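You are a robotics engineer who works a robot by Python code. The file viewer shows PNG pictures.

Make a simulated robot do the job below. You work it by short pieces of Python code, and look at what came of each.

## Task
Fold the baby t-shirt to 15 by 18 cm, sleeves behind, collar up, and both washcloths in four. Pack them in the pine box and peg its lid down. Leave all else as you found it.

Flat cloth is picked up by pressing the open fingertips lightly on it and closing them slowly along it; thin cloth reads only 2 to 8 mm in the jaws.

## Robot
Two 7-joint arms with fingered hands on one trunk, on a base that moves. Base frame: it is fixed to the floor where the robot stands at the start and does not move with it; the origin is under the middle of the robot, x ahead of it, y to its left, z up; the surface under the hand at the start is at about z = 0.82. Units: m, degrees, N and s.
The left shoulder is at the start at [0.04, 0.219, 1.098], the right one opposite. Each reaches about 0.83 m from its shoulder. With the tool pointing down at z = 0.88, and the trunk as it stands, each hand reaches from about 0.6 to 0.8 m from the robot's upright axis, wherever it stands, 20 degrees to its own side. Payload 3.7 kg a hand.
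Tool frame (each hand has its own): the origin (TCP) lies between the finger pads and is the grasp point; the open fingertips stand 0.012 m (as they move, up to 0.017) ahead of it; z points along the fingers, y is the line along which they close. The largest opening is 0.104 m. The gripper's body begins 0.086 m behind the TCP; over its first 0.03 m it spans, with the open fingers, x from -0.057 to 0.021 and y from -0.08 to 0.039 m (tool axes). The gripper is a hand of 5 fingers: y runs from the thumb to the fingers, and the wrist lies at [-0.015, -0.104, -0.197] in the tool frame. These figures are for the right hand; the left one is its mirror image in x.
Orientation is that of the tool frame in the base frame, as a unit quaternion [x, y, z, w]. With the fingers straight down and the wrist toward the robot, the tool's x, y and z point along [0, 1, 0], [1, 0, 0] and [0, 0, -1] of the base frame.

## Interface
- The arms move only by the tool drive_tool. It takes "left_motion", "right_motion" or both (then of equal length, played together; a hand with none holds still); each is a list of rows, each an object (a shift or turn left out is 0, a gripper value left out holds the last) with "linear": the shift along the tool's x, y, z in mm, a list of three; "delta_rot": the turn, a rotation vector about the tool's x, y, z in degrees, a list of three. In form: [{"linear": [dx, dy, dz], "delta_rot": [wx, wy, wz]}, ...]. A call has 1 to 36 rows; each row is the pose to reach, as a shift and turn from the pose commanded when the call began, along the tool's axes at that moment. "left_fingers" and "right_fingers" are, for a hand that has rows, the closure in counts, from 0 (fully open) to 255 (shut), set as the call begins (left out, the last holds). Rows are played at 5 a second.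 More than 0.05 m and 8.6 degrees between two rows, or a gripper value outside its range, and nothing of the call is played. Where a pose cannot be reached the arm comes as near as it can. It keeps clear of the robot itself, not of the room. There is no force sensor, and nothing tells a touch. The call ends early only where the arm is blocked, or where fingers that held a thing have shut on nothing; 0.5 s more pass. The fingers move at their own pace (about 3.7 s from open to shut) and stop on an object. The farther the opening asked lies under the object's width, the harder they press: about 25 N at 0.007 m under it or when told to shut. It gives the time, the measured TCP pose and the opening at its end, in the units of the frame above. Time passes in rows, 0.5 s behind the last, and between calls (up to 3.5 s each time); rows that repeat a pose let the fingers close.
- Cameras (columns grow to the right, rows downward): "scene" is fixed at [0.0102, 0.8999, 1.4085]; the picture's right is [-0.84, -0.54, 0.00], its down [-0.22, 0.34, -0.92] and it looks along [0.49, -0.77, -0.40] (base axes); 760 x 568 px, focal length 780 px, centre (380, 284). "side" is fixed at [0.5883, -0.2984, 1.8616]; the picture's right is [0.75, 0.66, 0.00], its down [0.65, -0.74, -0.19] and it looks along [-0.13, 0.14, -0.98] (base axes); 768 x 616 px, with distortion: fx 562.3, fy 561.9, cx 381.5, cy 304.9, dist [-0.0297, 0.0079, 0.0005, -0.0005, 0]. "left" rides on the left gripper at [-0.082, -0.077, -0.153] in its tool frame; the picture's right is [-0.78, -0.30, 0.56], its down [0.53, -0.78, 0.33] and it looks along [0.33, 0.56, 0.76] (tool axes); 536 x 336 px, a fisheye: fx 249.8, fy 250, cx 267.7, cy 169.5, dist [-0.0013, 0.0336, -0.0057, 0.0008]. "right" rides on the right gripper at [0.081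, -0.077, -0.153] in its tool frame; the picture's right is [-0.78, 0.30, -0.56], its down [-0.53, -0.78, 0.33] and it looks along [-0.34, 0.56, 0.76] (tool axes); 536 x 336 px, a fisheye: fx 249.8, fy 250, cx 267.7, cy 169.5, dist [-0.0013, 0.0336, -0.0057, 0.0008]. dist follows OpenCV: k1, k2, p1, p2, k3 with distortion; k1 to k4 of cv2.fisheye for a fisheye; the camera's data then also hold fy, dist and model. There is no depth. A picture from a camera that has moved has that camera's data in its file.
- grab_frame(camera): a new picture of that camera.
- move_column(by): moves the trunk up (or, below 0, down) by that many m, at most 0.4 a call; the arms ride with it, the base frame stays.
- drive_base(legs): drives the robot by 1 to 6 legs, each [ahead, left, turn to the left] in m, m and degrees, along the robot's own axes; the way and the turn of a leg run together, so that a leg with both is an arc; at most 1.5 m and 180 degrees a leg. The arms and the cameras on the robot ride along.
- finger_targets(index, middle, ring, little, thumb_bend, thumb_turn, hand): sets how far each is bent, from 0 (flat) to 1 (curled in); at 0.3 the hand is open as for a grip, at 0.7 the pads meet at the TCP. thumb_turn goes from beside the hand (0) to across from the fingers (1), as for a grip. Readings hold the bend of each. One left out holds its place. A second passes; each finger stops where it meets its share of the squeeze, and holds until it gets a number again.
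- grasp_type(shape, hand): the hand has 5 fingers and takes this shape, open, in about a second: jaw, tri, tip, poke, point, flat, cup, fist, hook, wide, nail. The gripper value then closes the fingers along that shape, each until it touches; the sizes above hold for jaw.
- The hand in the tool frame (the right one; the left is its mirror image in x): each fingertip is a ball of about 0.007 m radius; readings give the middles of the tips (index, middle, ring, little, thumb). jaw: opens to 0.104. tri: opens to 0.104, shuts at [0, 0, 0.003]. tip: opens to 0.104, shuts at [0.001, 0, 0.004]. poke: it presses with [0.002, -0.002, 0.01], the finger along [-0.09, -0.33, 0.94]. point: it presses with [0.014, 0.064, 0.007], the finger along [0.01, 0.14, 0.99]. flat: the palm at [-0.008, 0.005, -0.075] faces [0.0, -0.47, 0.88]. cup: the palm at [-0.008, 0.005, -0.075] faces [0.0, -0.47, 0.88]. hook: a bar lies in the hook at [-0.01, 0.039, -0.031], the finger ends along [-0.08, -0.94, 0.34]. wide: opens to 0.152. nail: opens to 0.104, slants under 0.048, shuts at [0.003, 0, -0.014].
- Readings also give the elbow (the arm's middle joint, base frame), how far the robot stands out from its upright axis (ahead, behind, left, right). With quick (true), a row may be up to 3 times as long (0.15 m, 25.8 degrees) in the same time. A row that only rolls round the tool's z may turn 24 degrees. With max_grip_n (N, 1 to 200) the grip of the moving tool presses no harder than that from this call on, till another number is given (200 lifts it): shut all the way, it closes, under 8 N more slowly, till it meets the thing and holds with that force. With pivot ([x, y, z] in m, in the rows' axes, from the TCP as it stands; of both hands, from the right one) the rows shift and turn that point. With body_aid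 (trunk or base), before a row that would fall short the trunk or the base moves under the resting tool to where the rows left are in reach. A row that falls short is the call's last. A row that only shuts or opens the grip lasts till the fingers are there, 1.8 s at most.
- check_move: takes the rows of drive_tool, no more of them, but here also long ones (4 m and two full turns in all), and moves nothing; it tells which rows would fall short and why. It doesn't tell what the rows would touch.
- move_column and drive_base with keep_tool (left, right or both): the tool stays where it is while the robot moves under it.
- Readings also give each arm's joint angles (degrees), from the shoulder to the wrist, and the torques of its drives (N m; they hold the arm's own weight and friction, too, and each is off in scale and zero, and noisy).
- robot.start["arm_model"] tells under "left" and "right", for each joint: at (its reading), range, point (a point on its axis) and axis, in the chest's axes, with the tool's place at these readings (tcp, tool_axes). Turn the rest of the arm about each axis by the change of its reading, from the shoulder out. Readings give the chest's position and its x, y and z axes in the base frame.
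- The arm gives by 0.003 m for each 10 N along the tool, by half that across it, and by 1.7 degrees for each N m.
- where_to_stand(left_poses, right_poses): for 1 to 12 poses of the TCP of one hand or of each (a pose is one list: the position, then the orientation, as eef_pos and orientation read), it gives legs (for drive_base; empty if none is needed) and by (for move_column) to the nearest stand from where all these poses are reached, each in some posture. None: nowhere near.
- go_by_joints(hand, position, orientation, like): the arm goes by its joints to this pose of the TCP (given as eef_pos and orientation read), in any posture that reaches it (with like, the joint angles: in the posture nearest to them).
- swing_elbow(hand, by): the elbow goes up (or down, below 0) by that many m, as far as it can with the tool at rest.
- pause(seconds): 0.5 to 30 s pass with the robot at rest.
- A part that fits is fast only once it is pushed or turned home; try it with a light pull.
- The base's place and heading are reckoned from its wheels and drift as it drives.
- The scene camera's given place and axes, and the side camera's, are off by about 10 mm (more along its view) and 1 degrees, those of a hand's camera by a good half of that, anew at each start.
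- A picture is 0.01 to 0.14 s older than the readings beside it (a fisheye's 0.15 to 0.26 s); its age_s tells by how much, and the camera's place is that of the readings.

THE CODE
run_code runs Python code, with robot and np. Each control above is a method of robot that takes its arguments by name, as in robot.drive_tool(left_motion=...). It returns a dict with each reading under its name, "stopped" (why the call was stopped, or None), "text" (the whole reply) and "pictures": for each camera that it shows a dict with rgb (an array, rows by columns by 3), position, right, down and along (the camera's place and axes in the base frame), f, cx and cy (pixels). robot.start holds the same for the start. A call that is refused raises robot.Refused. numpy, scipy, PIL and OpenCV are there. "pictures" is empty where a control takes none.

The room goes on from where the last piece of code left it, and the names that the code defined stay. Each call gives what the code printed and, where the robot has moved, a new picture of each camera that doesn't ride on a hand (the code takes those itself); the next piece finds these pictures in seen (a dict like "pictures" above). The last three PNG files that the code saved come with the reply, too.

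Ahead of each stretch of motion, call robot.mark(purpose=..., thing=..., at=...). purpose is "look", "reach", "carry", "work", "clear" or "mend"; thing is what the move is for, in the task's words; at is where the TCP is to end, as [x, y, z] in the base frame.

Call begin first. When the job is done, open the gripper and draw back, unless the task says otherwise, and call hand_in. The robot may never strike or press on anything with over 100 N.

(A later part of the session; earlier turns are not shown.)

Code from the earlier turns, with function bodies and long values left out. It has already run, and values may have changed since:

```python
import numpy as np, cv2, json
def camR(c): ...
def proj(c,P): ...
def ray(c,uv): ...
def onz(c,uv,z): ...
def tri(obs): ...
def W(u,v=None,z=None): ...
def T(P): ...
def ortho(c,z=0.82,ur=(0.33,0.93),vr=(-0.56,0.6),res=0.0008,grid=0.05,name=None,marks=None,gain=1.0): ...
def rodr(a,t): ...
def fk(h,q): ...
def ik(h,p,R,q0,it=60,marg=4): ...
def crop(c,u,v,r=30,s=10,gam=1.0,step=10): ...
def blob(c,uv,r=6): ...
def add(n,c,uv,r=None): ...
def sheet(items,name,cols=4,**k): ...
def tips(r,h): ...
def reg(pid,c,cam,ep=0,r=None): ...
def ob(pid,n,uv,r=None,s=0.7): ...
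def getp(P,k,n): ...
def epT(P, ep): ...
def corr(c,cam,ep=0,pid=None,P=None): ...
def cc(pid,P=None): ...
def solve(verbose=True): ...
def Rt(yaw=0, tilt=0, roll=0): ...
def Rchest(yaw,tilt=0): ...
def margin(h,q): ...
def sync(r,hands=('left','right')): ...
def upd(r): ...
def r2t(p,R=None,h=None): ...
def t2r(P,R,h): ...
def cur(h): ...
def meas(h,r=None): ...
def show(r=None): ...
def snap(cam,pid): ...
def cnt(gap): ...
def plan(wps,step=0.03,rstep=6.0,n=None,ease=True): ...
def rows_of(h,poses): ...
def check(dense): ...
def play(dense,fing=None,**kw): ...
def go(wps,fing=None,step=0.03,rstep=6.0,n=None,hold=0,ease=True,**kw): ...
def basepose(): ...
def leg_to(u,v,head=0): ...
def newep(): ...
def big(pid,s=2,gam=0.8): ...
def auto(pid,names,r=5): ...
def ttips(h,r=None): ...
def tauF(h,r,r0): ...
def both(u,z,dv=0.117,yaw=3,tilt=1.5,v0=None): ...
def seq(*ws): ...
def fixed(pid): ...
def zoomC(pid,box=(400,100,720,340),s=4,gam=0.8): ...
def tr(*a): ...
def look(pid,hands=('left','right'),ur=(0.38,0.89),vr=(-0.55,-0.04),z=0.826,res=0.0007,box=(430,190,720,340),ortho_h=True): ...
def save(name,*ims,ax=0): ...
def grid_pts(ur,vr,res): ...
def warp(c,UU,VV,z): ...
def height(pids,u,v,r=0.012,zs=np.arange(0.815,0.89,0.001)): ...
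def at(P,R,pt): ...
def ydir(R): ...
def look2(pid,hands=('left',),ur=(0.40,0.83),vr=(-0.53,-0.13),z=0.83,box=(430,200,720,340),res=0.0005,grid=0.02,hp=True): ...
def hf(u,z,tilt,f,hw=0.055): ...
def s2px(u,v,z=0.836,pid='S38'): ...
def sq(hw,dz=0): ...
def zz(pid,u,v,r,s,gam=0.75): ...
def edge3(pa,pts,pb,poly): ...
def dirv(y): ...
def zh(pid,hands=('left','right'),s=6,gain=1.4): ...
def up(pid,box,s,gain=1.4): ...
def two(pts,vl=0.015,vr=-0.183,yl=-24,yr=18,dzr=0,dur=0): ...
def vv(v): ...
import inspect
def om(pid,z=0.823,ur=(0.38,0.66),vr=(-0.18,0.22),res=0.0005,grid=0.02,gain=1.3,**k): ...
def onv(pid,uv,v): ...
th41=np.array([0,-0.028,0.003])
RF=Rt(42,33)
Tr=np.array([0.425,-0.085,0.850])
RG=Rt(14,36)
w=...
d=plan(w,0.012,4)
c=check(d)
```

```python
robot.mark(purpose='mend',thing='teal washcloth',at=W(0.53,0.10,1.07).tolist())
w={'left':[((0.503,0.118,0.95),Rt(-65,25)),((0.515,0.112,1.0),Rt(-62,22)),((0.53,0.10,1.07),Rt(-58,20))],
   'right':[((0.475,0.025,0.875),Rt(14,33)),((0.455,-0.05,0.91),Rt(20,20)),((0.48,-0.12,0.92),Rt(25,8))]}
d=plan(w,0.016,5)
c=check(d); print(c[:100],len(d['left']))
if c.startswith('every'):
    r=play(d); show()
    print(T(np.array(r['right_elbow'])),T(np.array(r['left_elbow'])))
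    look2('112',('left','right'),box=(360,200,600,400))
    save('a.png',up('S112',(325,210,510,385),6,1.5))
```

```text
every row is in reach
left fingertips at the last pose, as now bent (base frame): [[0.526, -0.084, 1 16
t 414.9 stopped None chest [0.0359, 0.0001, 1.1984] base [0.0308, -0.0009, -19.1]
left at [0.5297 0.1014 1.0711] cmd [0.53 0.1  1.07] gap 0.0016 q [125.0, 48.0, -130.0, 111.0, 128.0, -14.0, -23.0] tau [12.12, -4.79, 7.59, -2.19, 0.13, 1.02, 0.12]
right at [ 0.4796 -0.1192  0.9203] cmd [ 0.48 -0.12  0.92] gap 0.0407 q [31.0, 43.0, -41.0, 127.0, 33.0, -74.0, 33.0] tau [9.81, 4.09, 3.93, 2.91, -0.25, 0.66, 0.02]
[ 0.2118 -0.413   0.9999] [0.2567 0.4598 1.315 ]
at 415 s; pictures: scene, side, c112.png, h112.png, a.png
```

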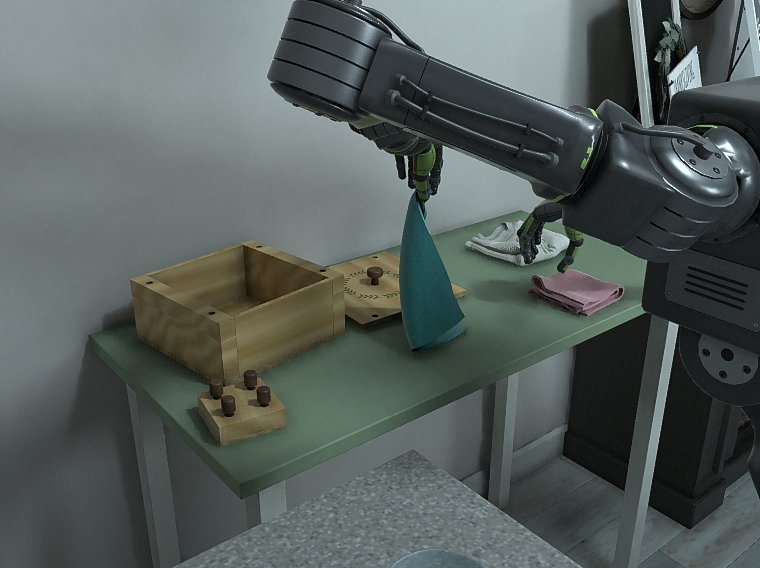

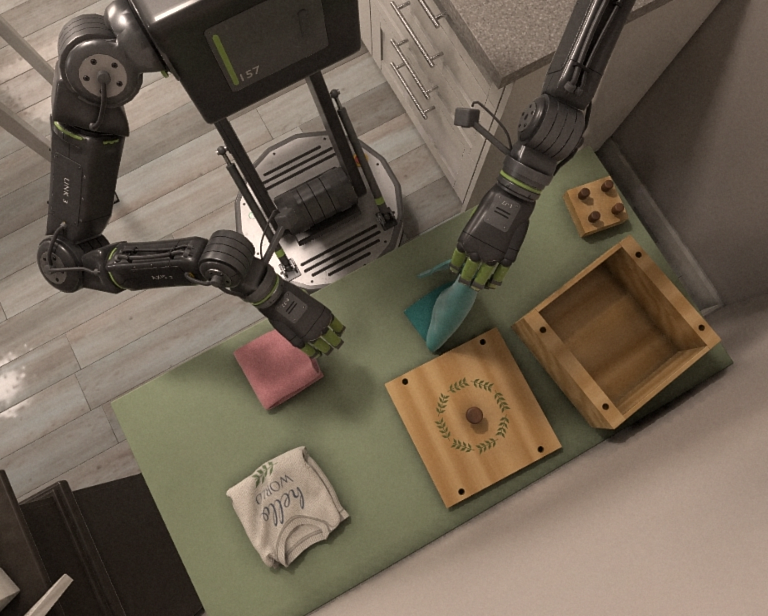

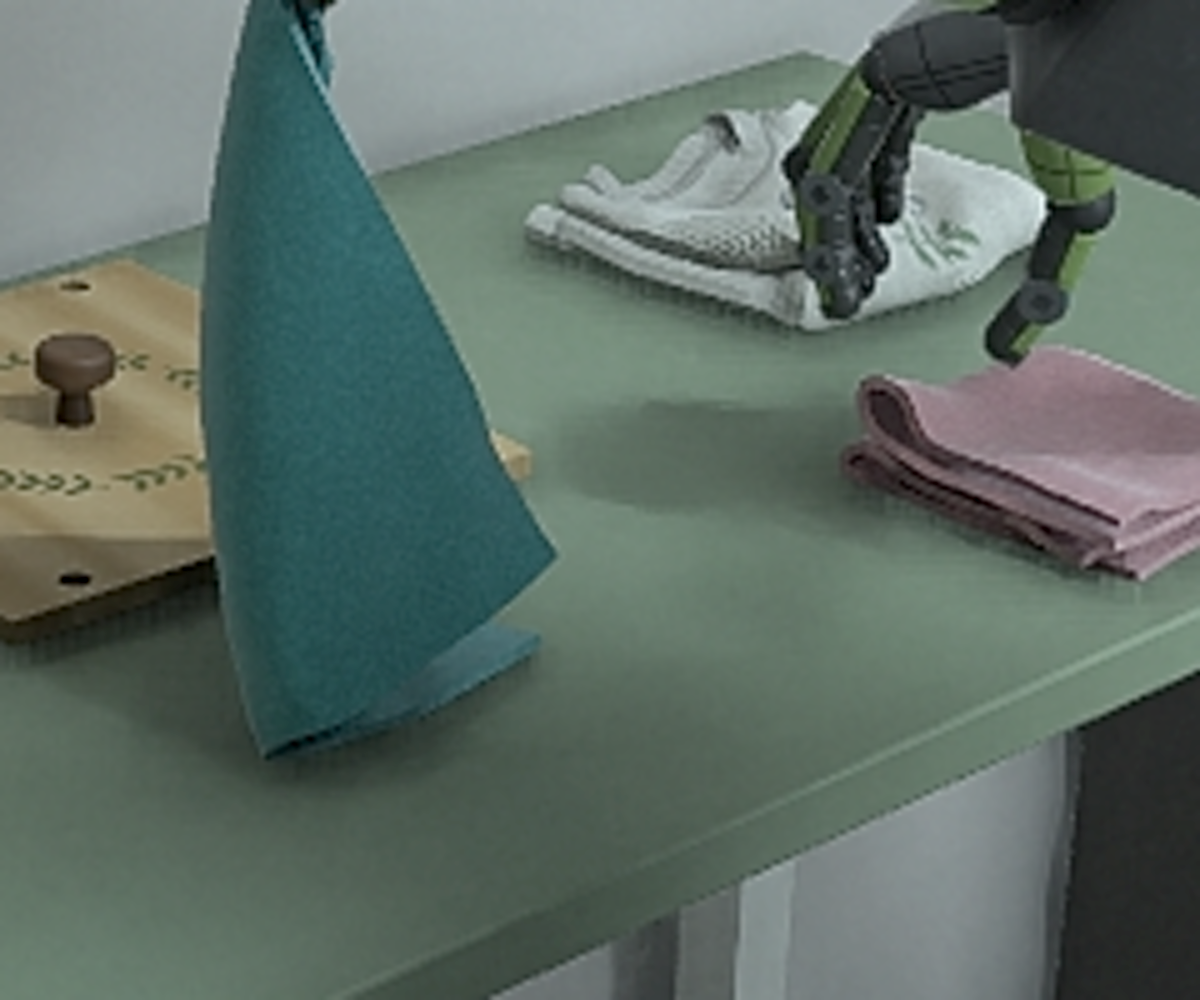

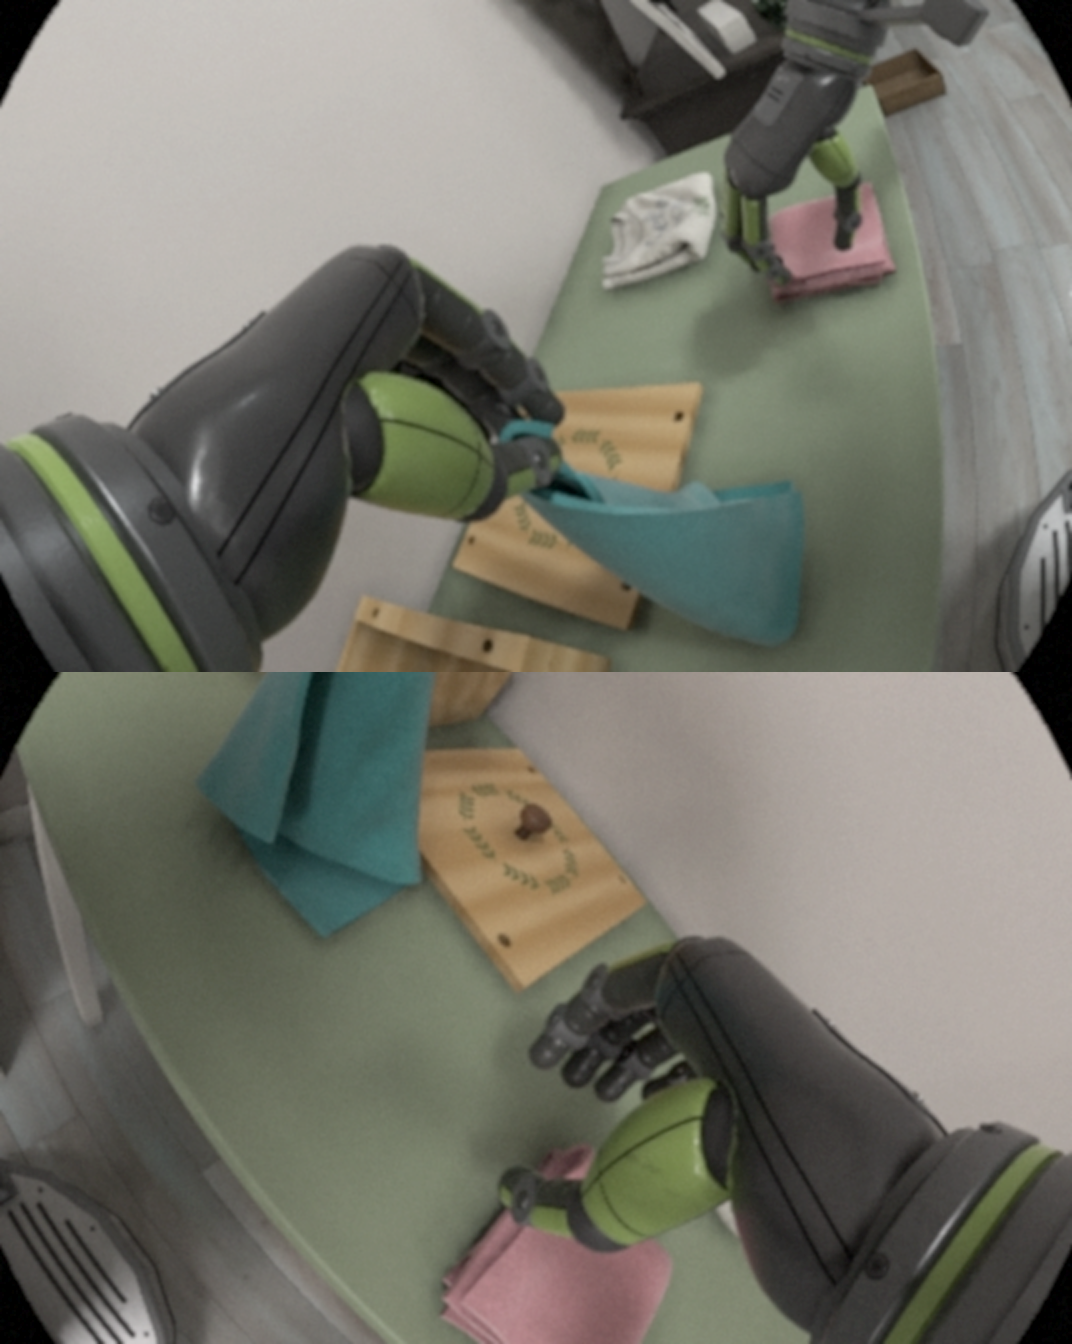

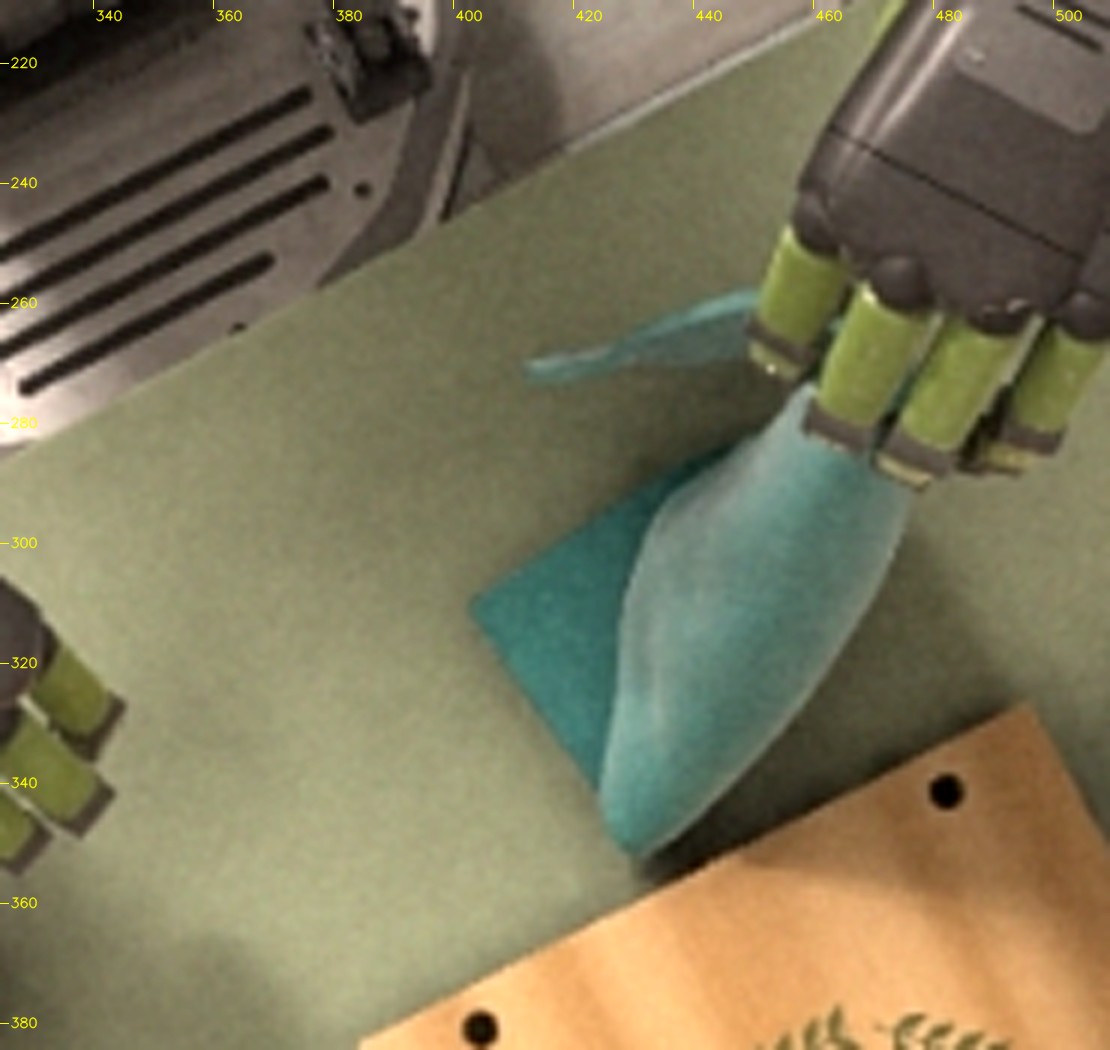

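```python
tr(('S112',(412,271)),('C112',(471,310.5)),('R112',(137,85)))
print('AB'); print(edge3('C112',[(464,297),(458,287),(450,270),(440,250)],'R112',[(137,85),(142,60),(148,38),(152,15),(156,0)]))
print('BD'); print(edge3('C112',[(464,318),(455,326),(445,335),(432,342)],'R112',[(137,85),(120,76),(108,65),(99,54)]))
save('a.png',up('R112',(80,0,230,140),6,1.6),up('L112',(320,220,420,330),7,1.6),ax=1)
```

```text
[0.4714 0.058  0.8866] [[-1.2, 5.2], [-0.2, -2.1], [-10.5, -2.3]]
AB
[[ 0.5268  0.0179  0.875 ]
 [ 0.5623 -0.0027  0.875 ]
 [ 0.6253 -0.0437  0.875 ]
 [ 0.709  -0.0969  0.875 ]]
BD
[[0.4706 0.0727 0.875 ]
 [0.4778 0.0841 0.862 ]
 [0.4863 0.0966 0.847 ]
 [0.4998 0.1111 0.834 ]]
at 415 s; pictures: a.png
```

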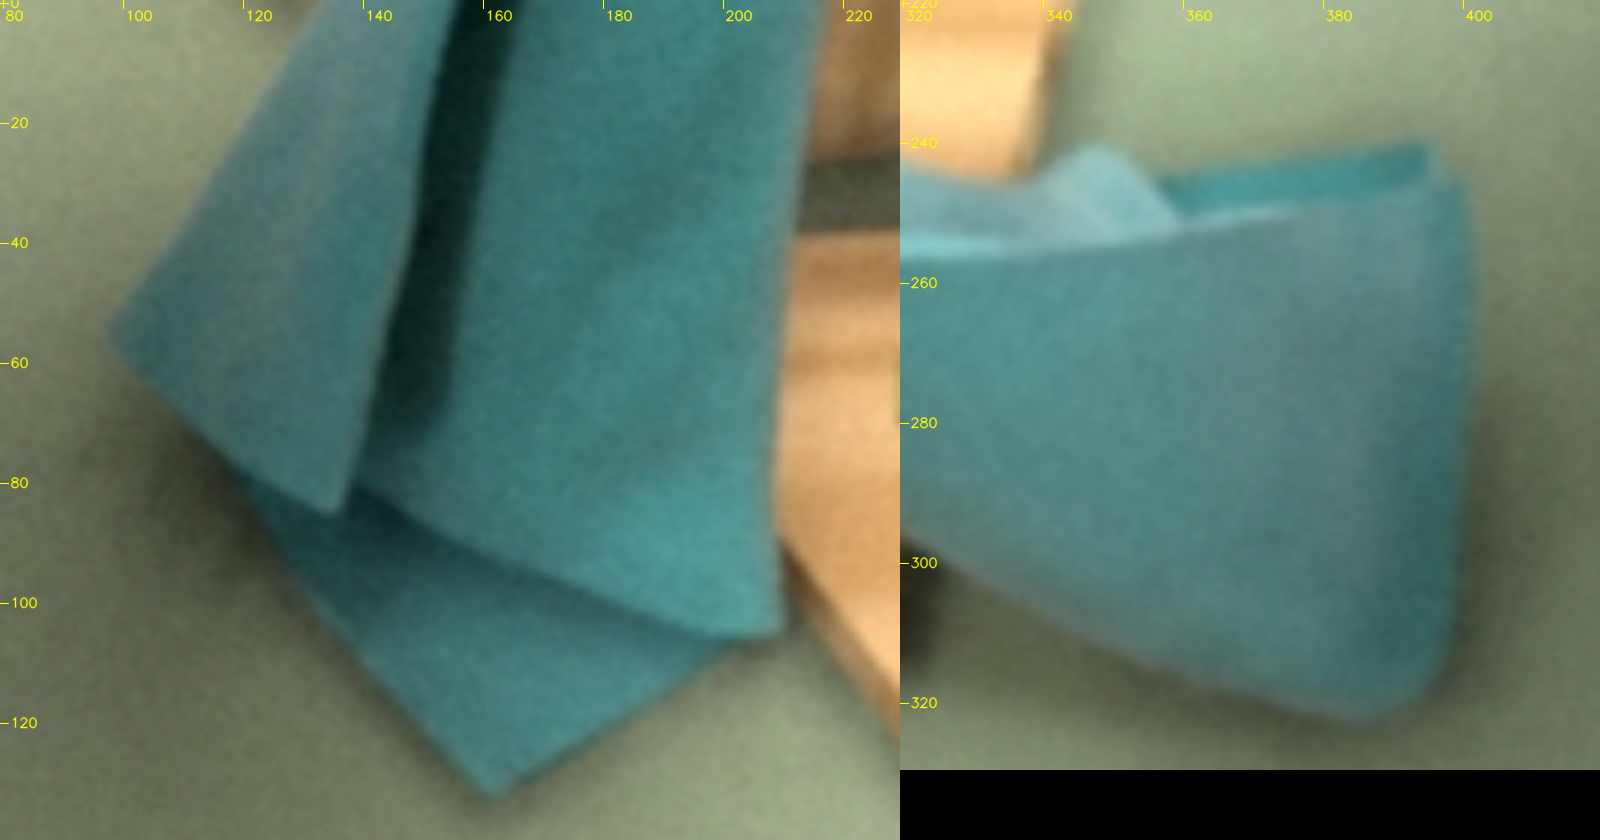

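```python
fixed('113'); snap('left','L113'); snap('right','R113')
save('a.png',up('R113',(80,0,230,140),6,1.6),up('L113',(320,220,420,330),7,1.6),ax=1)
save('b.png',up('S113',(390,240,490,360),7,1.6),up('C113',(390,240,490,360),7,1.6),ax=1)
```

```text
at 419 s; pictures: a.png, b.png
```

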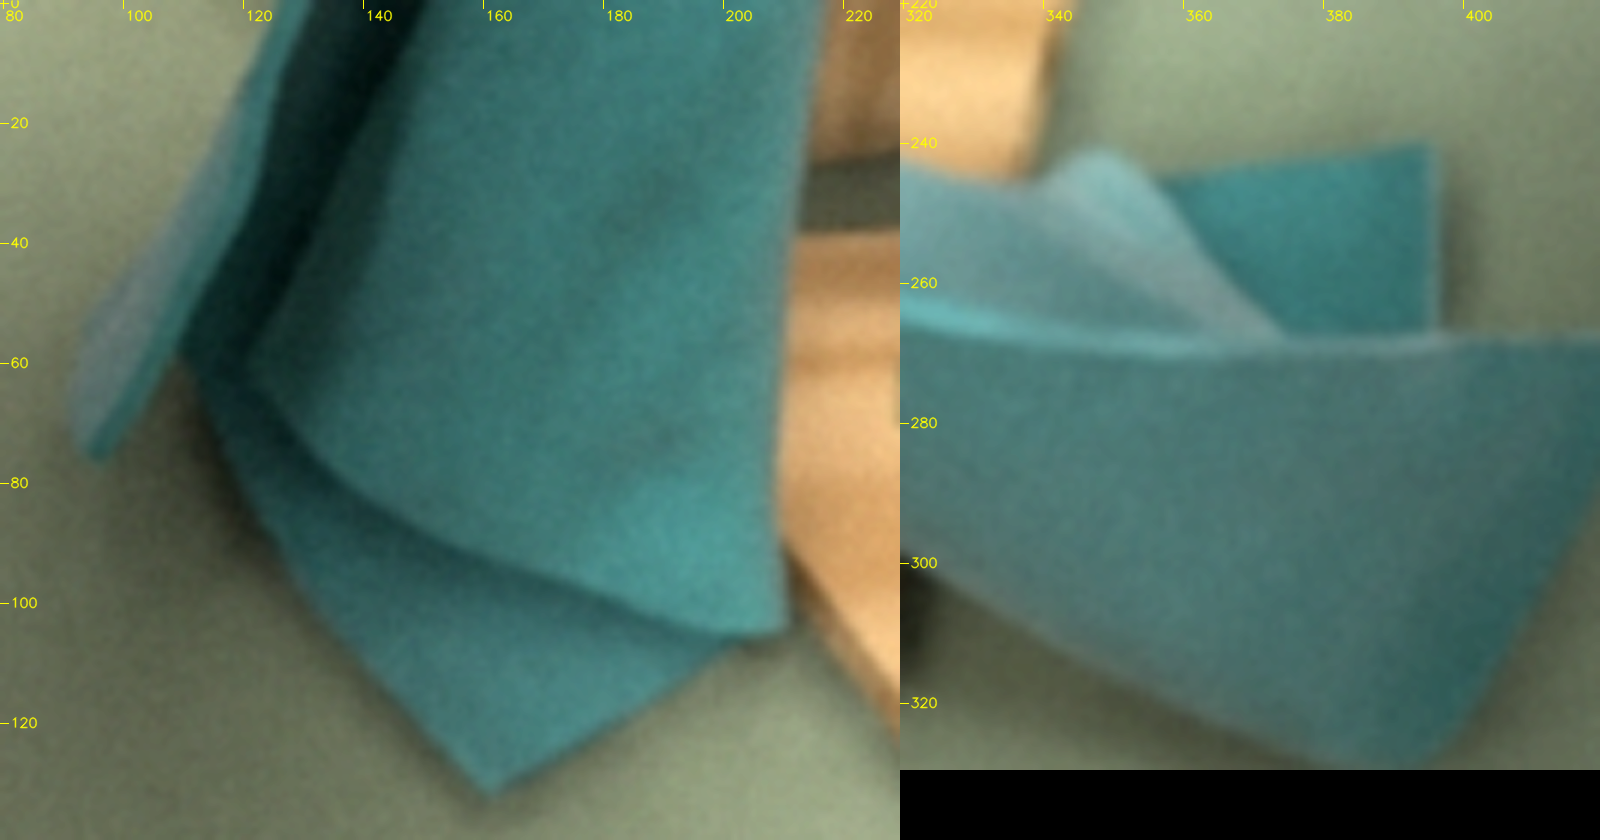

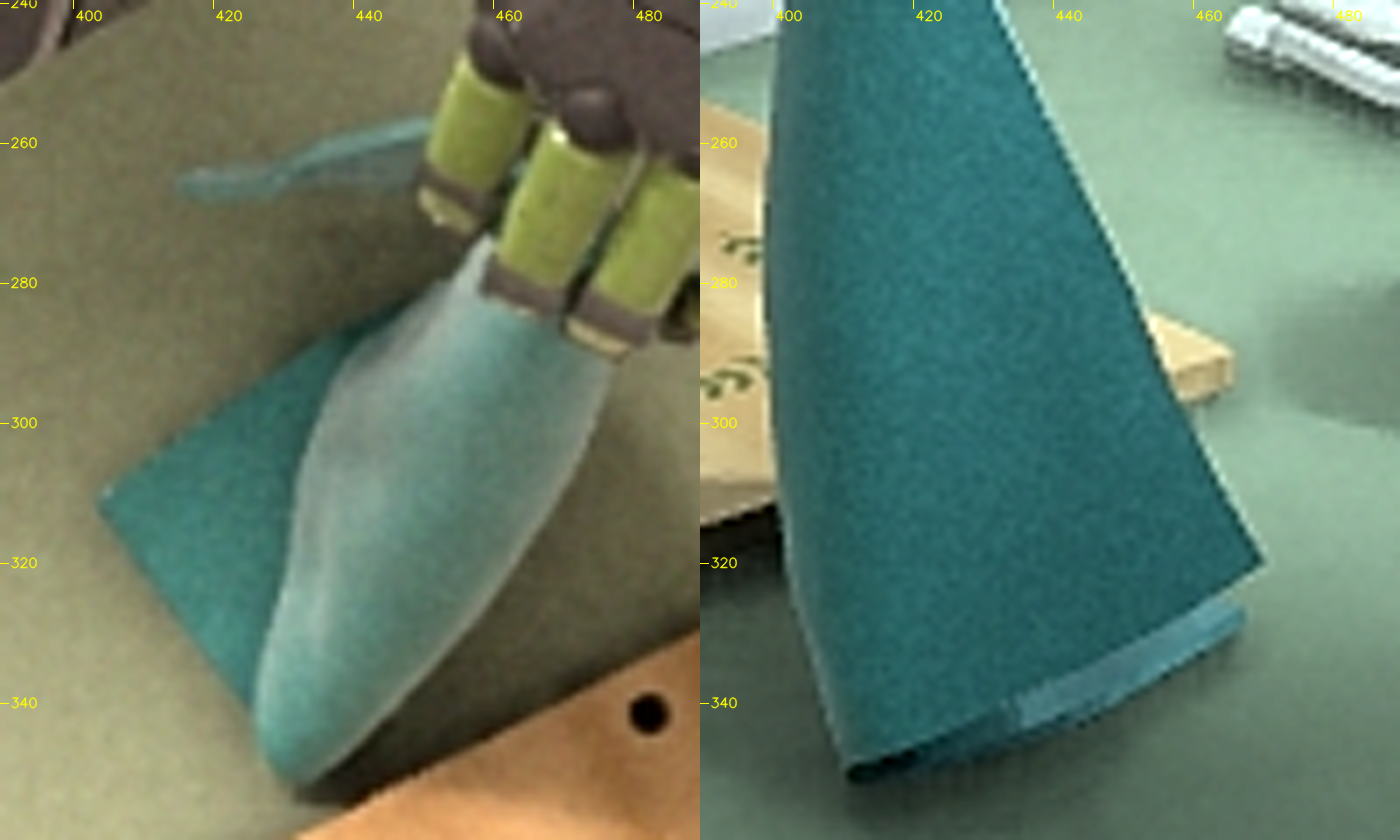

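```python
tr(('S113',(415,266)),('C113',(470,319.5)),('R113',(96,76)))
tr(('S113',(430,265)),('C113',(452,282)))
fixed('114'); snap('right','R114')
save('a.png',up('R114',(80,0,230,140),5,1.6),up('C114',(390,240,490,360),6,1.6),ax=1)
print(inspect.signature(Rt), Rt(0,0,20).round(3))
```

```text
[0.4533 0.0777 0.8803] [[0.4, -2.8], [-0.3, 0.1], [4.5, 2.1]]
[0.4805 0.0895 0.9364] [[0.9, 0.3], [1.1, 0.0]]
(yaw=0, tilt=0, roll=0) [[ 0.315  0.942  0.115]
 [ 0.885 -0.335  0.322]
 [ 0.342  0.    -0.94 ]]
at 420 s; pictures: a.png
```

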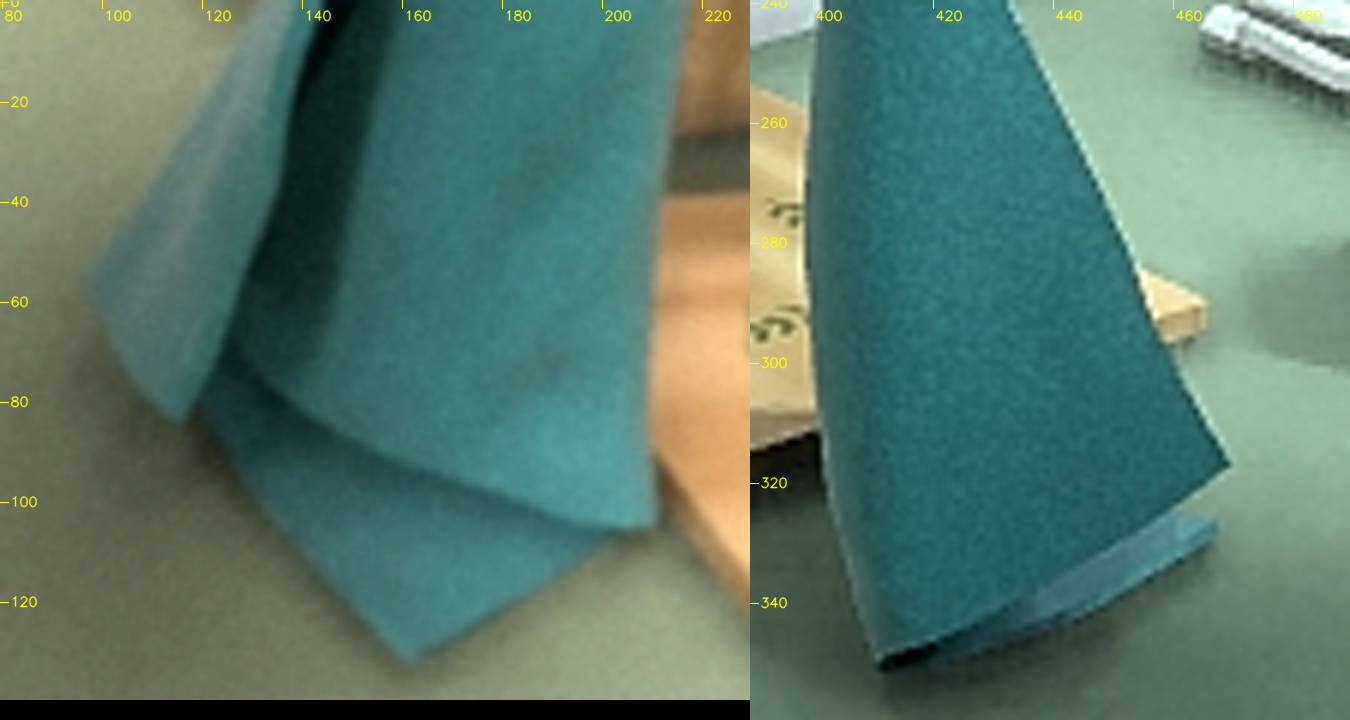

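```python
RH=Rt(-8,4,20)
w={'right':[((0.455,-0.03,0.90),Rt(8,6,12)),((0.456,0.035,0.892),Rt(-5,4,19)),((0.470,0.084,0.890),RH)]}
d=plan(w,0.018,5)
c=check(d); print(c[:300],len(d['right']))
if c.startswith('every'):
    robot.mark(purpose='mend',thing='teal washcloth',at=W(0.47,0.084,0.89).tolist())
    r=play(d); show()
    print(T(np.array(r['right_elbow'])),ttips('right'))
    look2('115',('left','right'),box=(360,200,600,400))
```

```text
every row is in reach
right fingertips at the last pose, as now bent (base frame): [[0.495, -0.076, 0.888], [0.488, -0.09, 0.883], [0.481, -0.105, 0.881], [0.474, -0.122, 0.887], [0.443, -0.057, 0.883]] 15
t 423.9 stopped None chest [0.0361, 0.0014, 1.1982] base [0.0308, -0.0009, -19.1]
left at [0.53   0.1029 1.0705] cmd [0.53 0.1  1.07] gap 0.0016 q [124.0, 48.0, -130.0, 111.0, 128.0, -14.0, -23.0] tau [11.54, -4.12, 7.8, -2.29, 0.06, 0.94, 0.15]
right at [0.4681 0.0841 0.8897] cmd [0.47  0.084 0.89 ] gap 0.0407 q [27.0, 4.0, -54.0, 112.0, -6.0, -90.0, 70.0] tau [9.66, -3.9, 1.39, 4.2, -0.44, 0.45, -0.04]
[ 0.2265 -0.21    0.9201] [[0.496  0.0878 0.89  ]
 [0.4943 0.0724 0.8839]
 [0.4919 0.0553 0.8827]
 [0.4909 0.0374 0.8895]
 [0.4399 0.0891 0.8847]]
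at 424 s; pictures: scene, side, c115.png, h115.png
```

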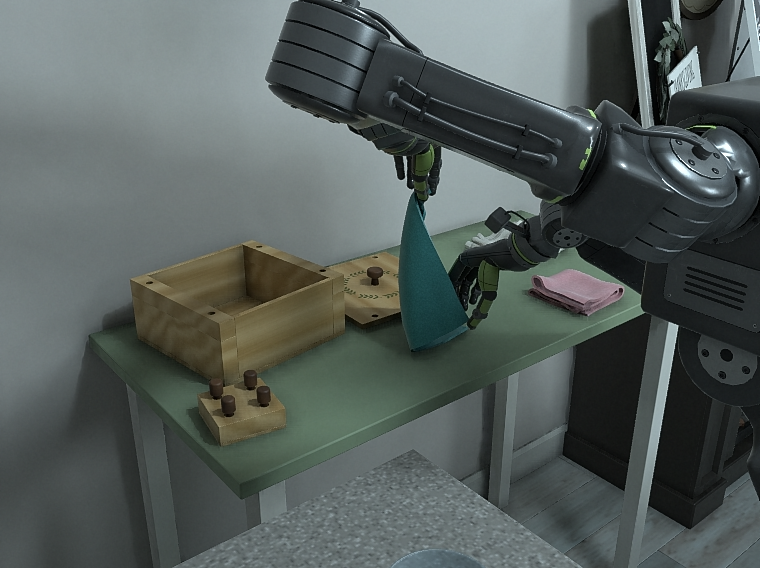

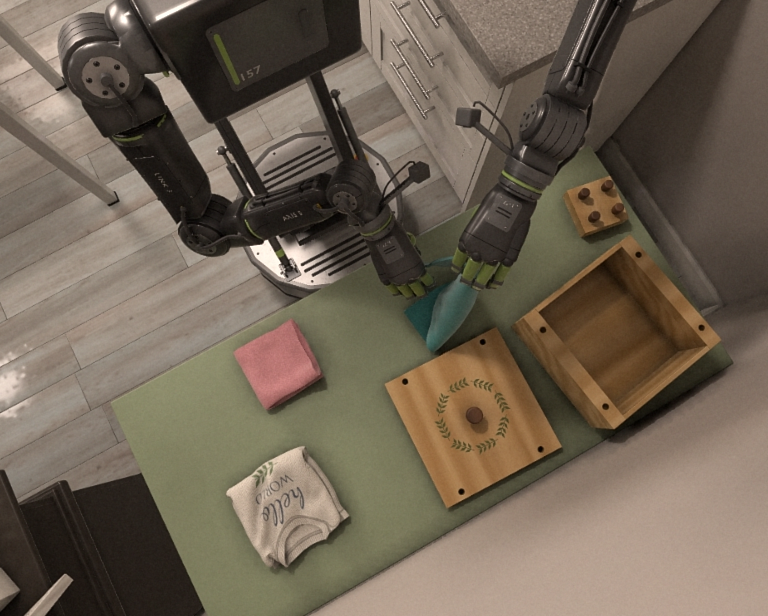

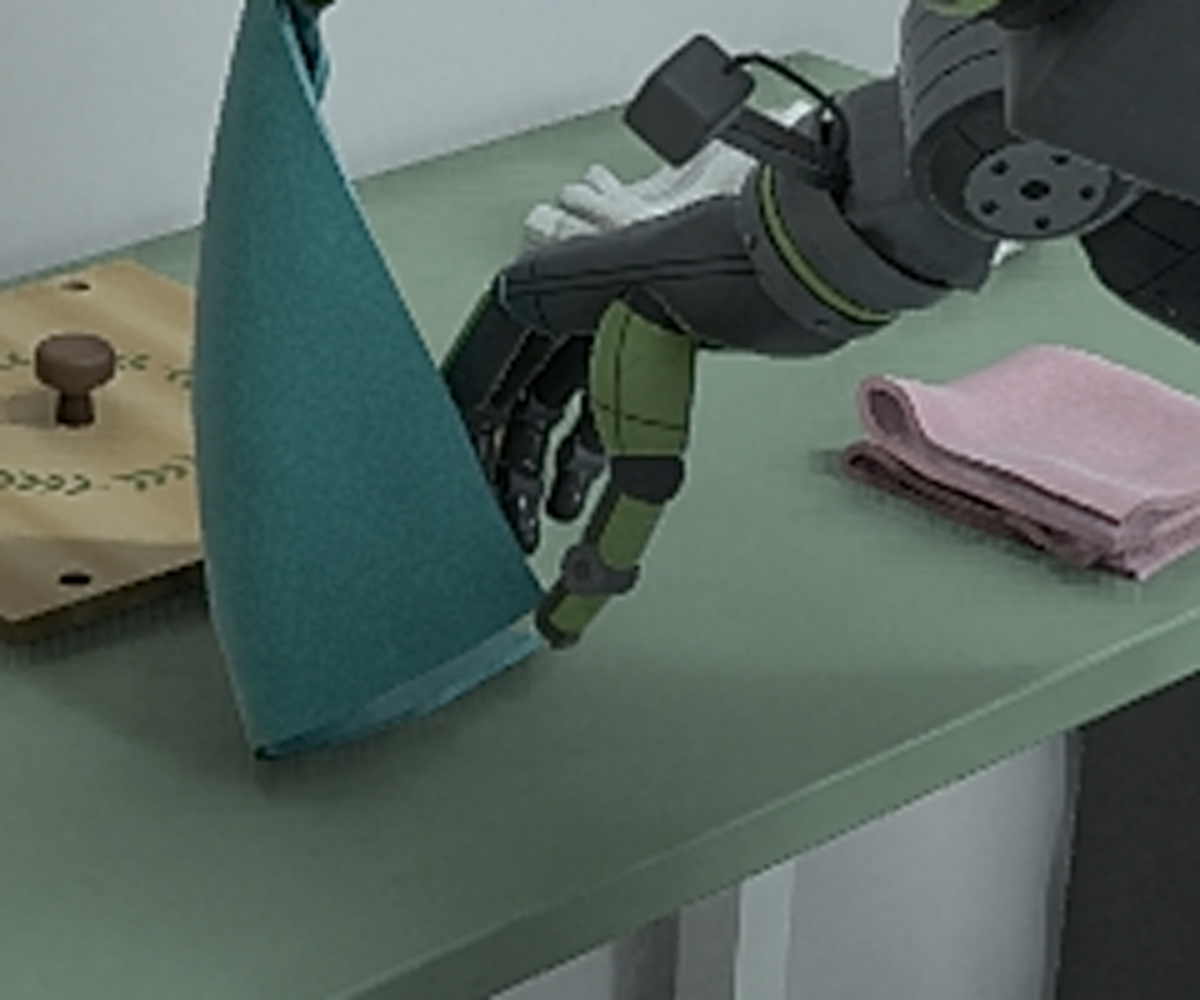

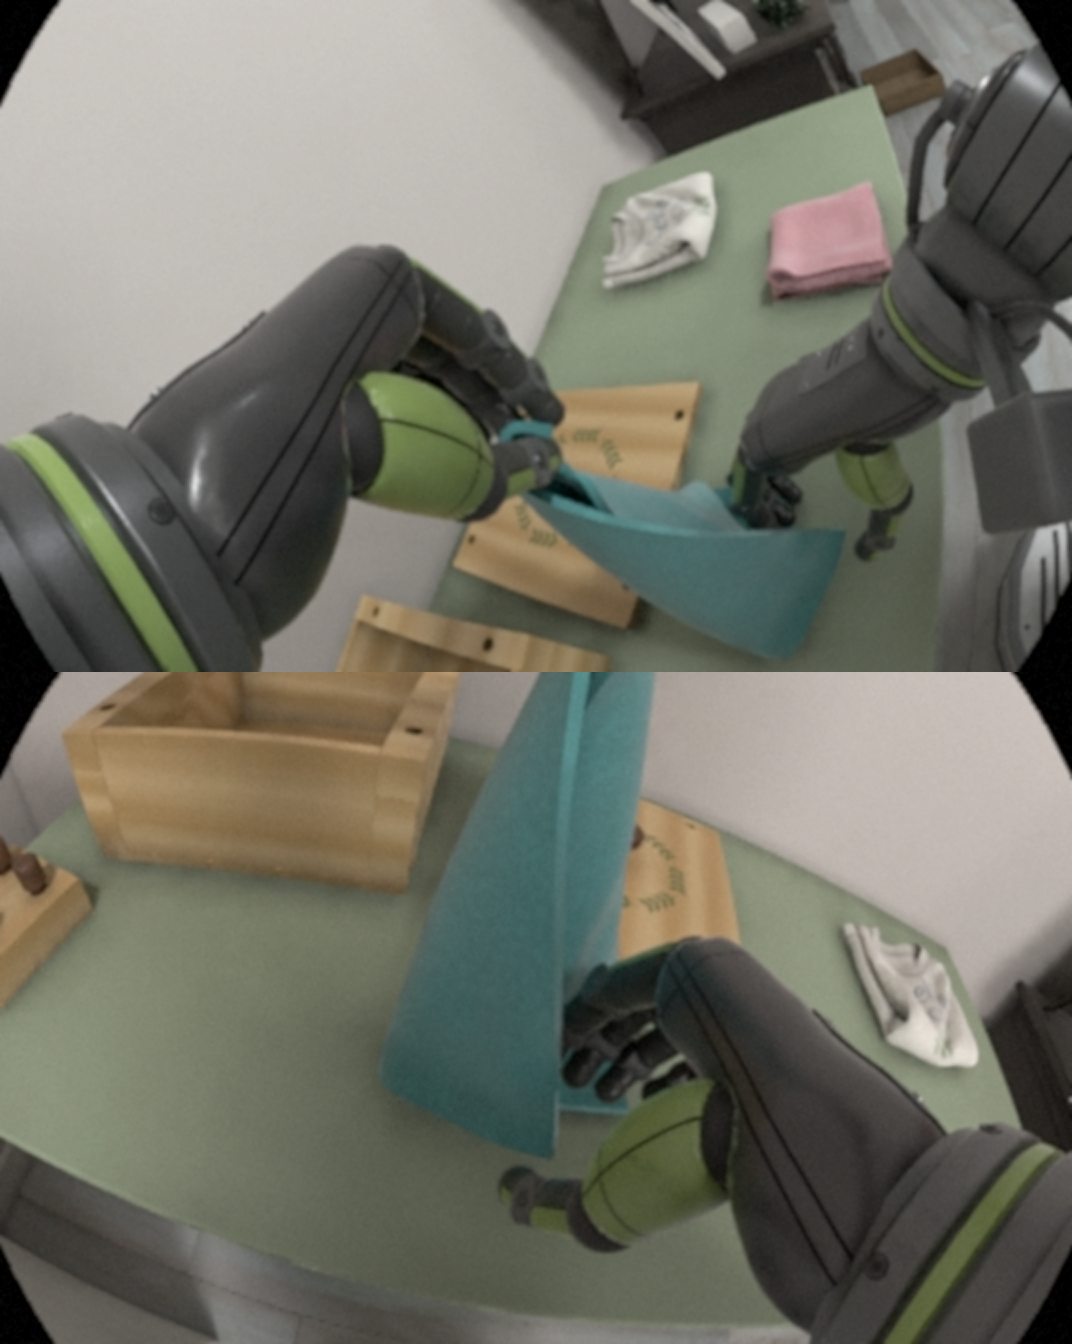

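```python
fixed('116'); snap('left','L116'); snap('right','R116')
save('a.png',up('R116',(220,150,330,290),6,1.6),up('L116',(370,220,460,330),7,1.6),up('C116',(430,270,500,350),8,1.6),ax=1)
print(proj(cc('R116'),W(*meas('right')[0])) if True else '')
```

```text
Traceback (most recent call last):
  File "code177", line 3, in <module>
    print(proj(cc('R116'),W(*meas('right')[0])) if True else '')
                          ~^^^^^^^^^^^^^^^^^^^
TypeError: W() argument after * must be an iterable, not numpy.float64
at 424 s; pictures: a.png
```

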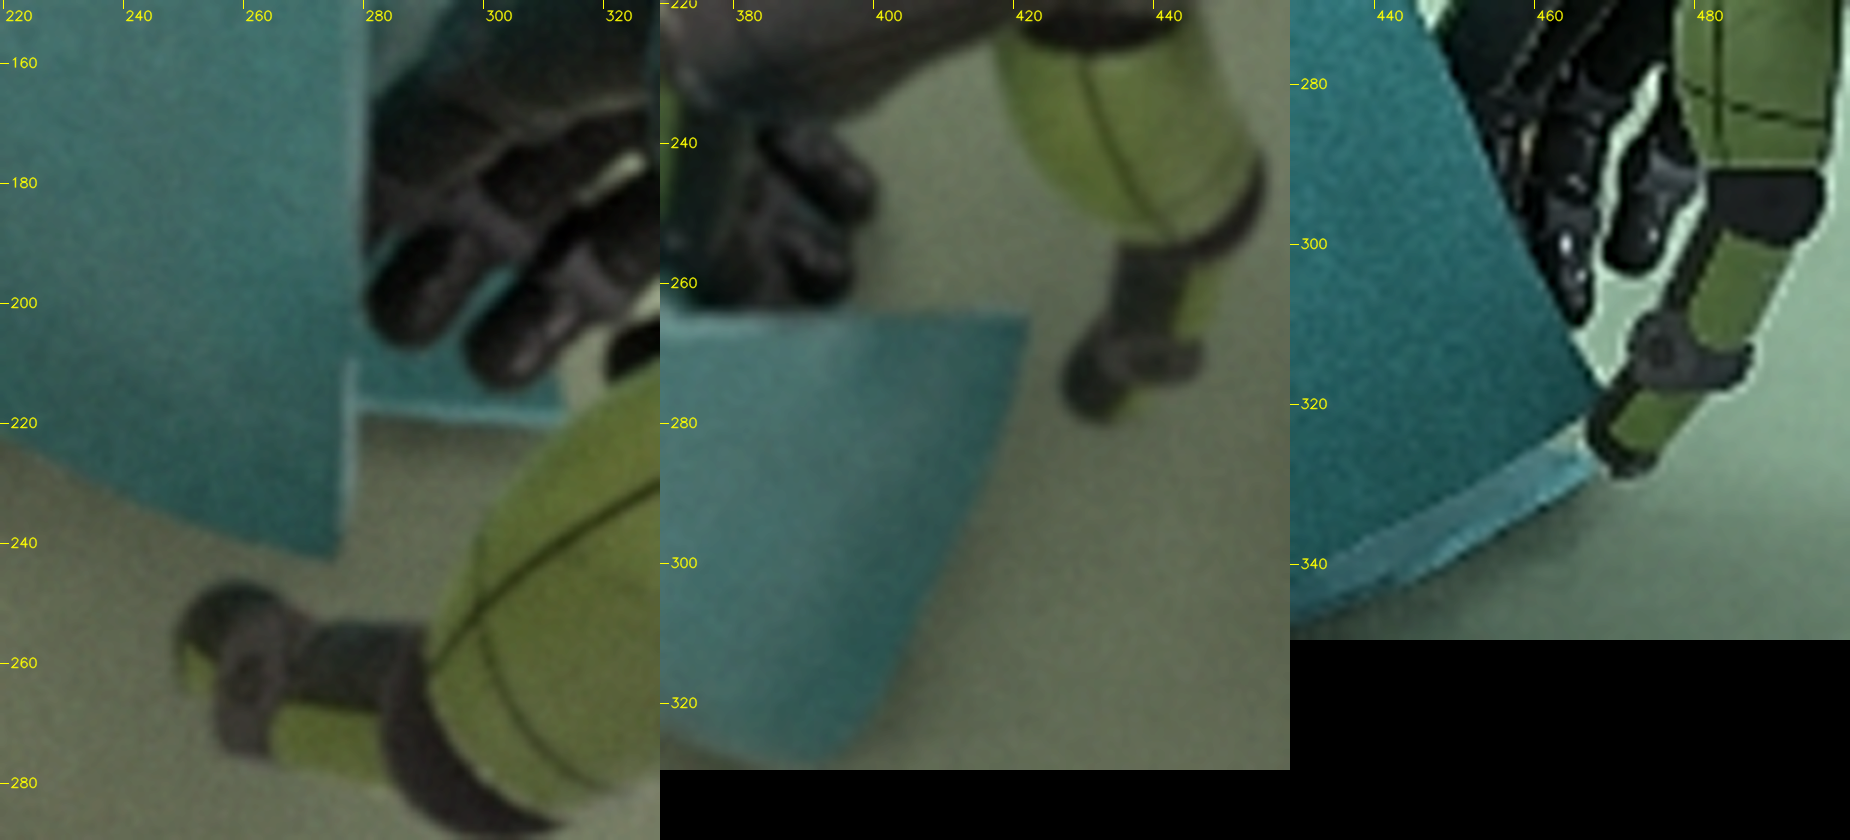

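```python
tr(('R116',(275.5,243)),('L116',(422.5,264.5)),('C116',(469,319)))
P=np.array([0.470,0.084,0.890])
r=play({'right':[(P+np.array([-0.004,0.005,0])*min(k/4,1),RH) for k in range(1,10)]},{'right':255}); show(); print(ttips('right'))
look2('117',('left','right'),box=(360,200,600,400))
```

```text
[0.4552 0.0746 0.8798] [[1.8, -0.2], [-1.1, 2.3], [1.3, -0.1]]
t 426.2 stopped None chest [0.0361, 0.0014, 1.1982] base [0.0308, -0.0009, -19.1]
left at [0.53   0.1029 1.0705] cmd [0.53 0.1  1.07] gap 0.0016 q [124.0, 48.0, -130.0, 111.0, 128.0, -14.0, -23.0] tau [11.91, -4.28, 7.55, -2.32, 0.07, 0.95, 0.15]
right at [0.4646 0.0891 0.8899] cmd [0.466 0.089 0.89 ] gap 0.0 q [26.0, 3.0, -55.0, 112.0, -6.0, -91.0, 71.0] tau [9.86, -4.27, 1.64, 4.02, -0.36, 0.51, -0.06]
[[0.4722 0.0957 0.8879]
 [0.4661 0.0792 0.8812]
 [0.4614 0.0651 0.8798]
 [0.4611 0.0449 0.8867]
 [0.4535 0.0921 0.8849]]
at 426 s; pictures: scene, side, c117.png, h117.png
```

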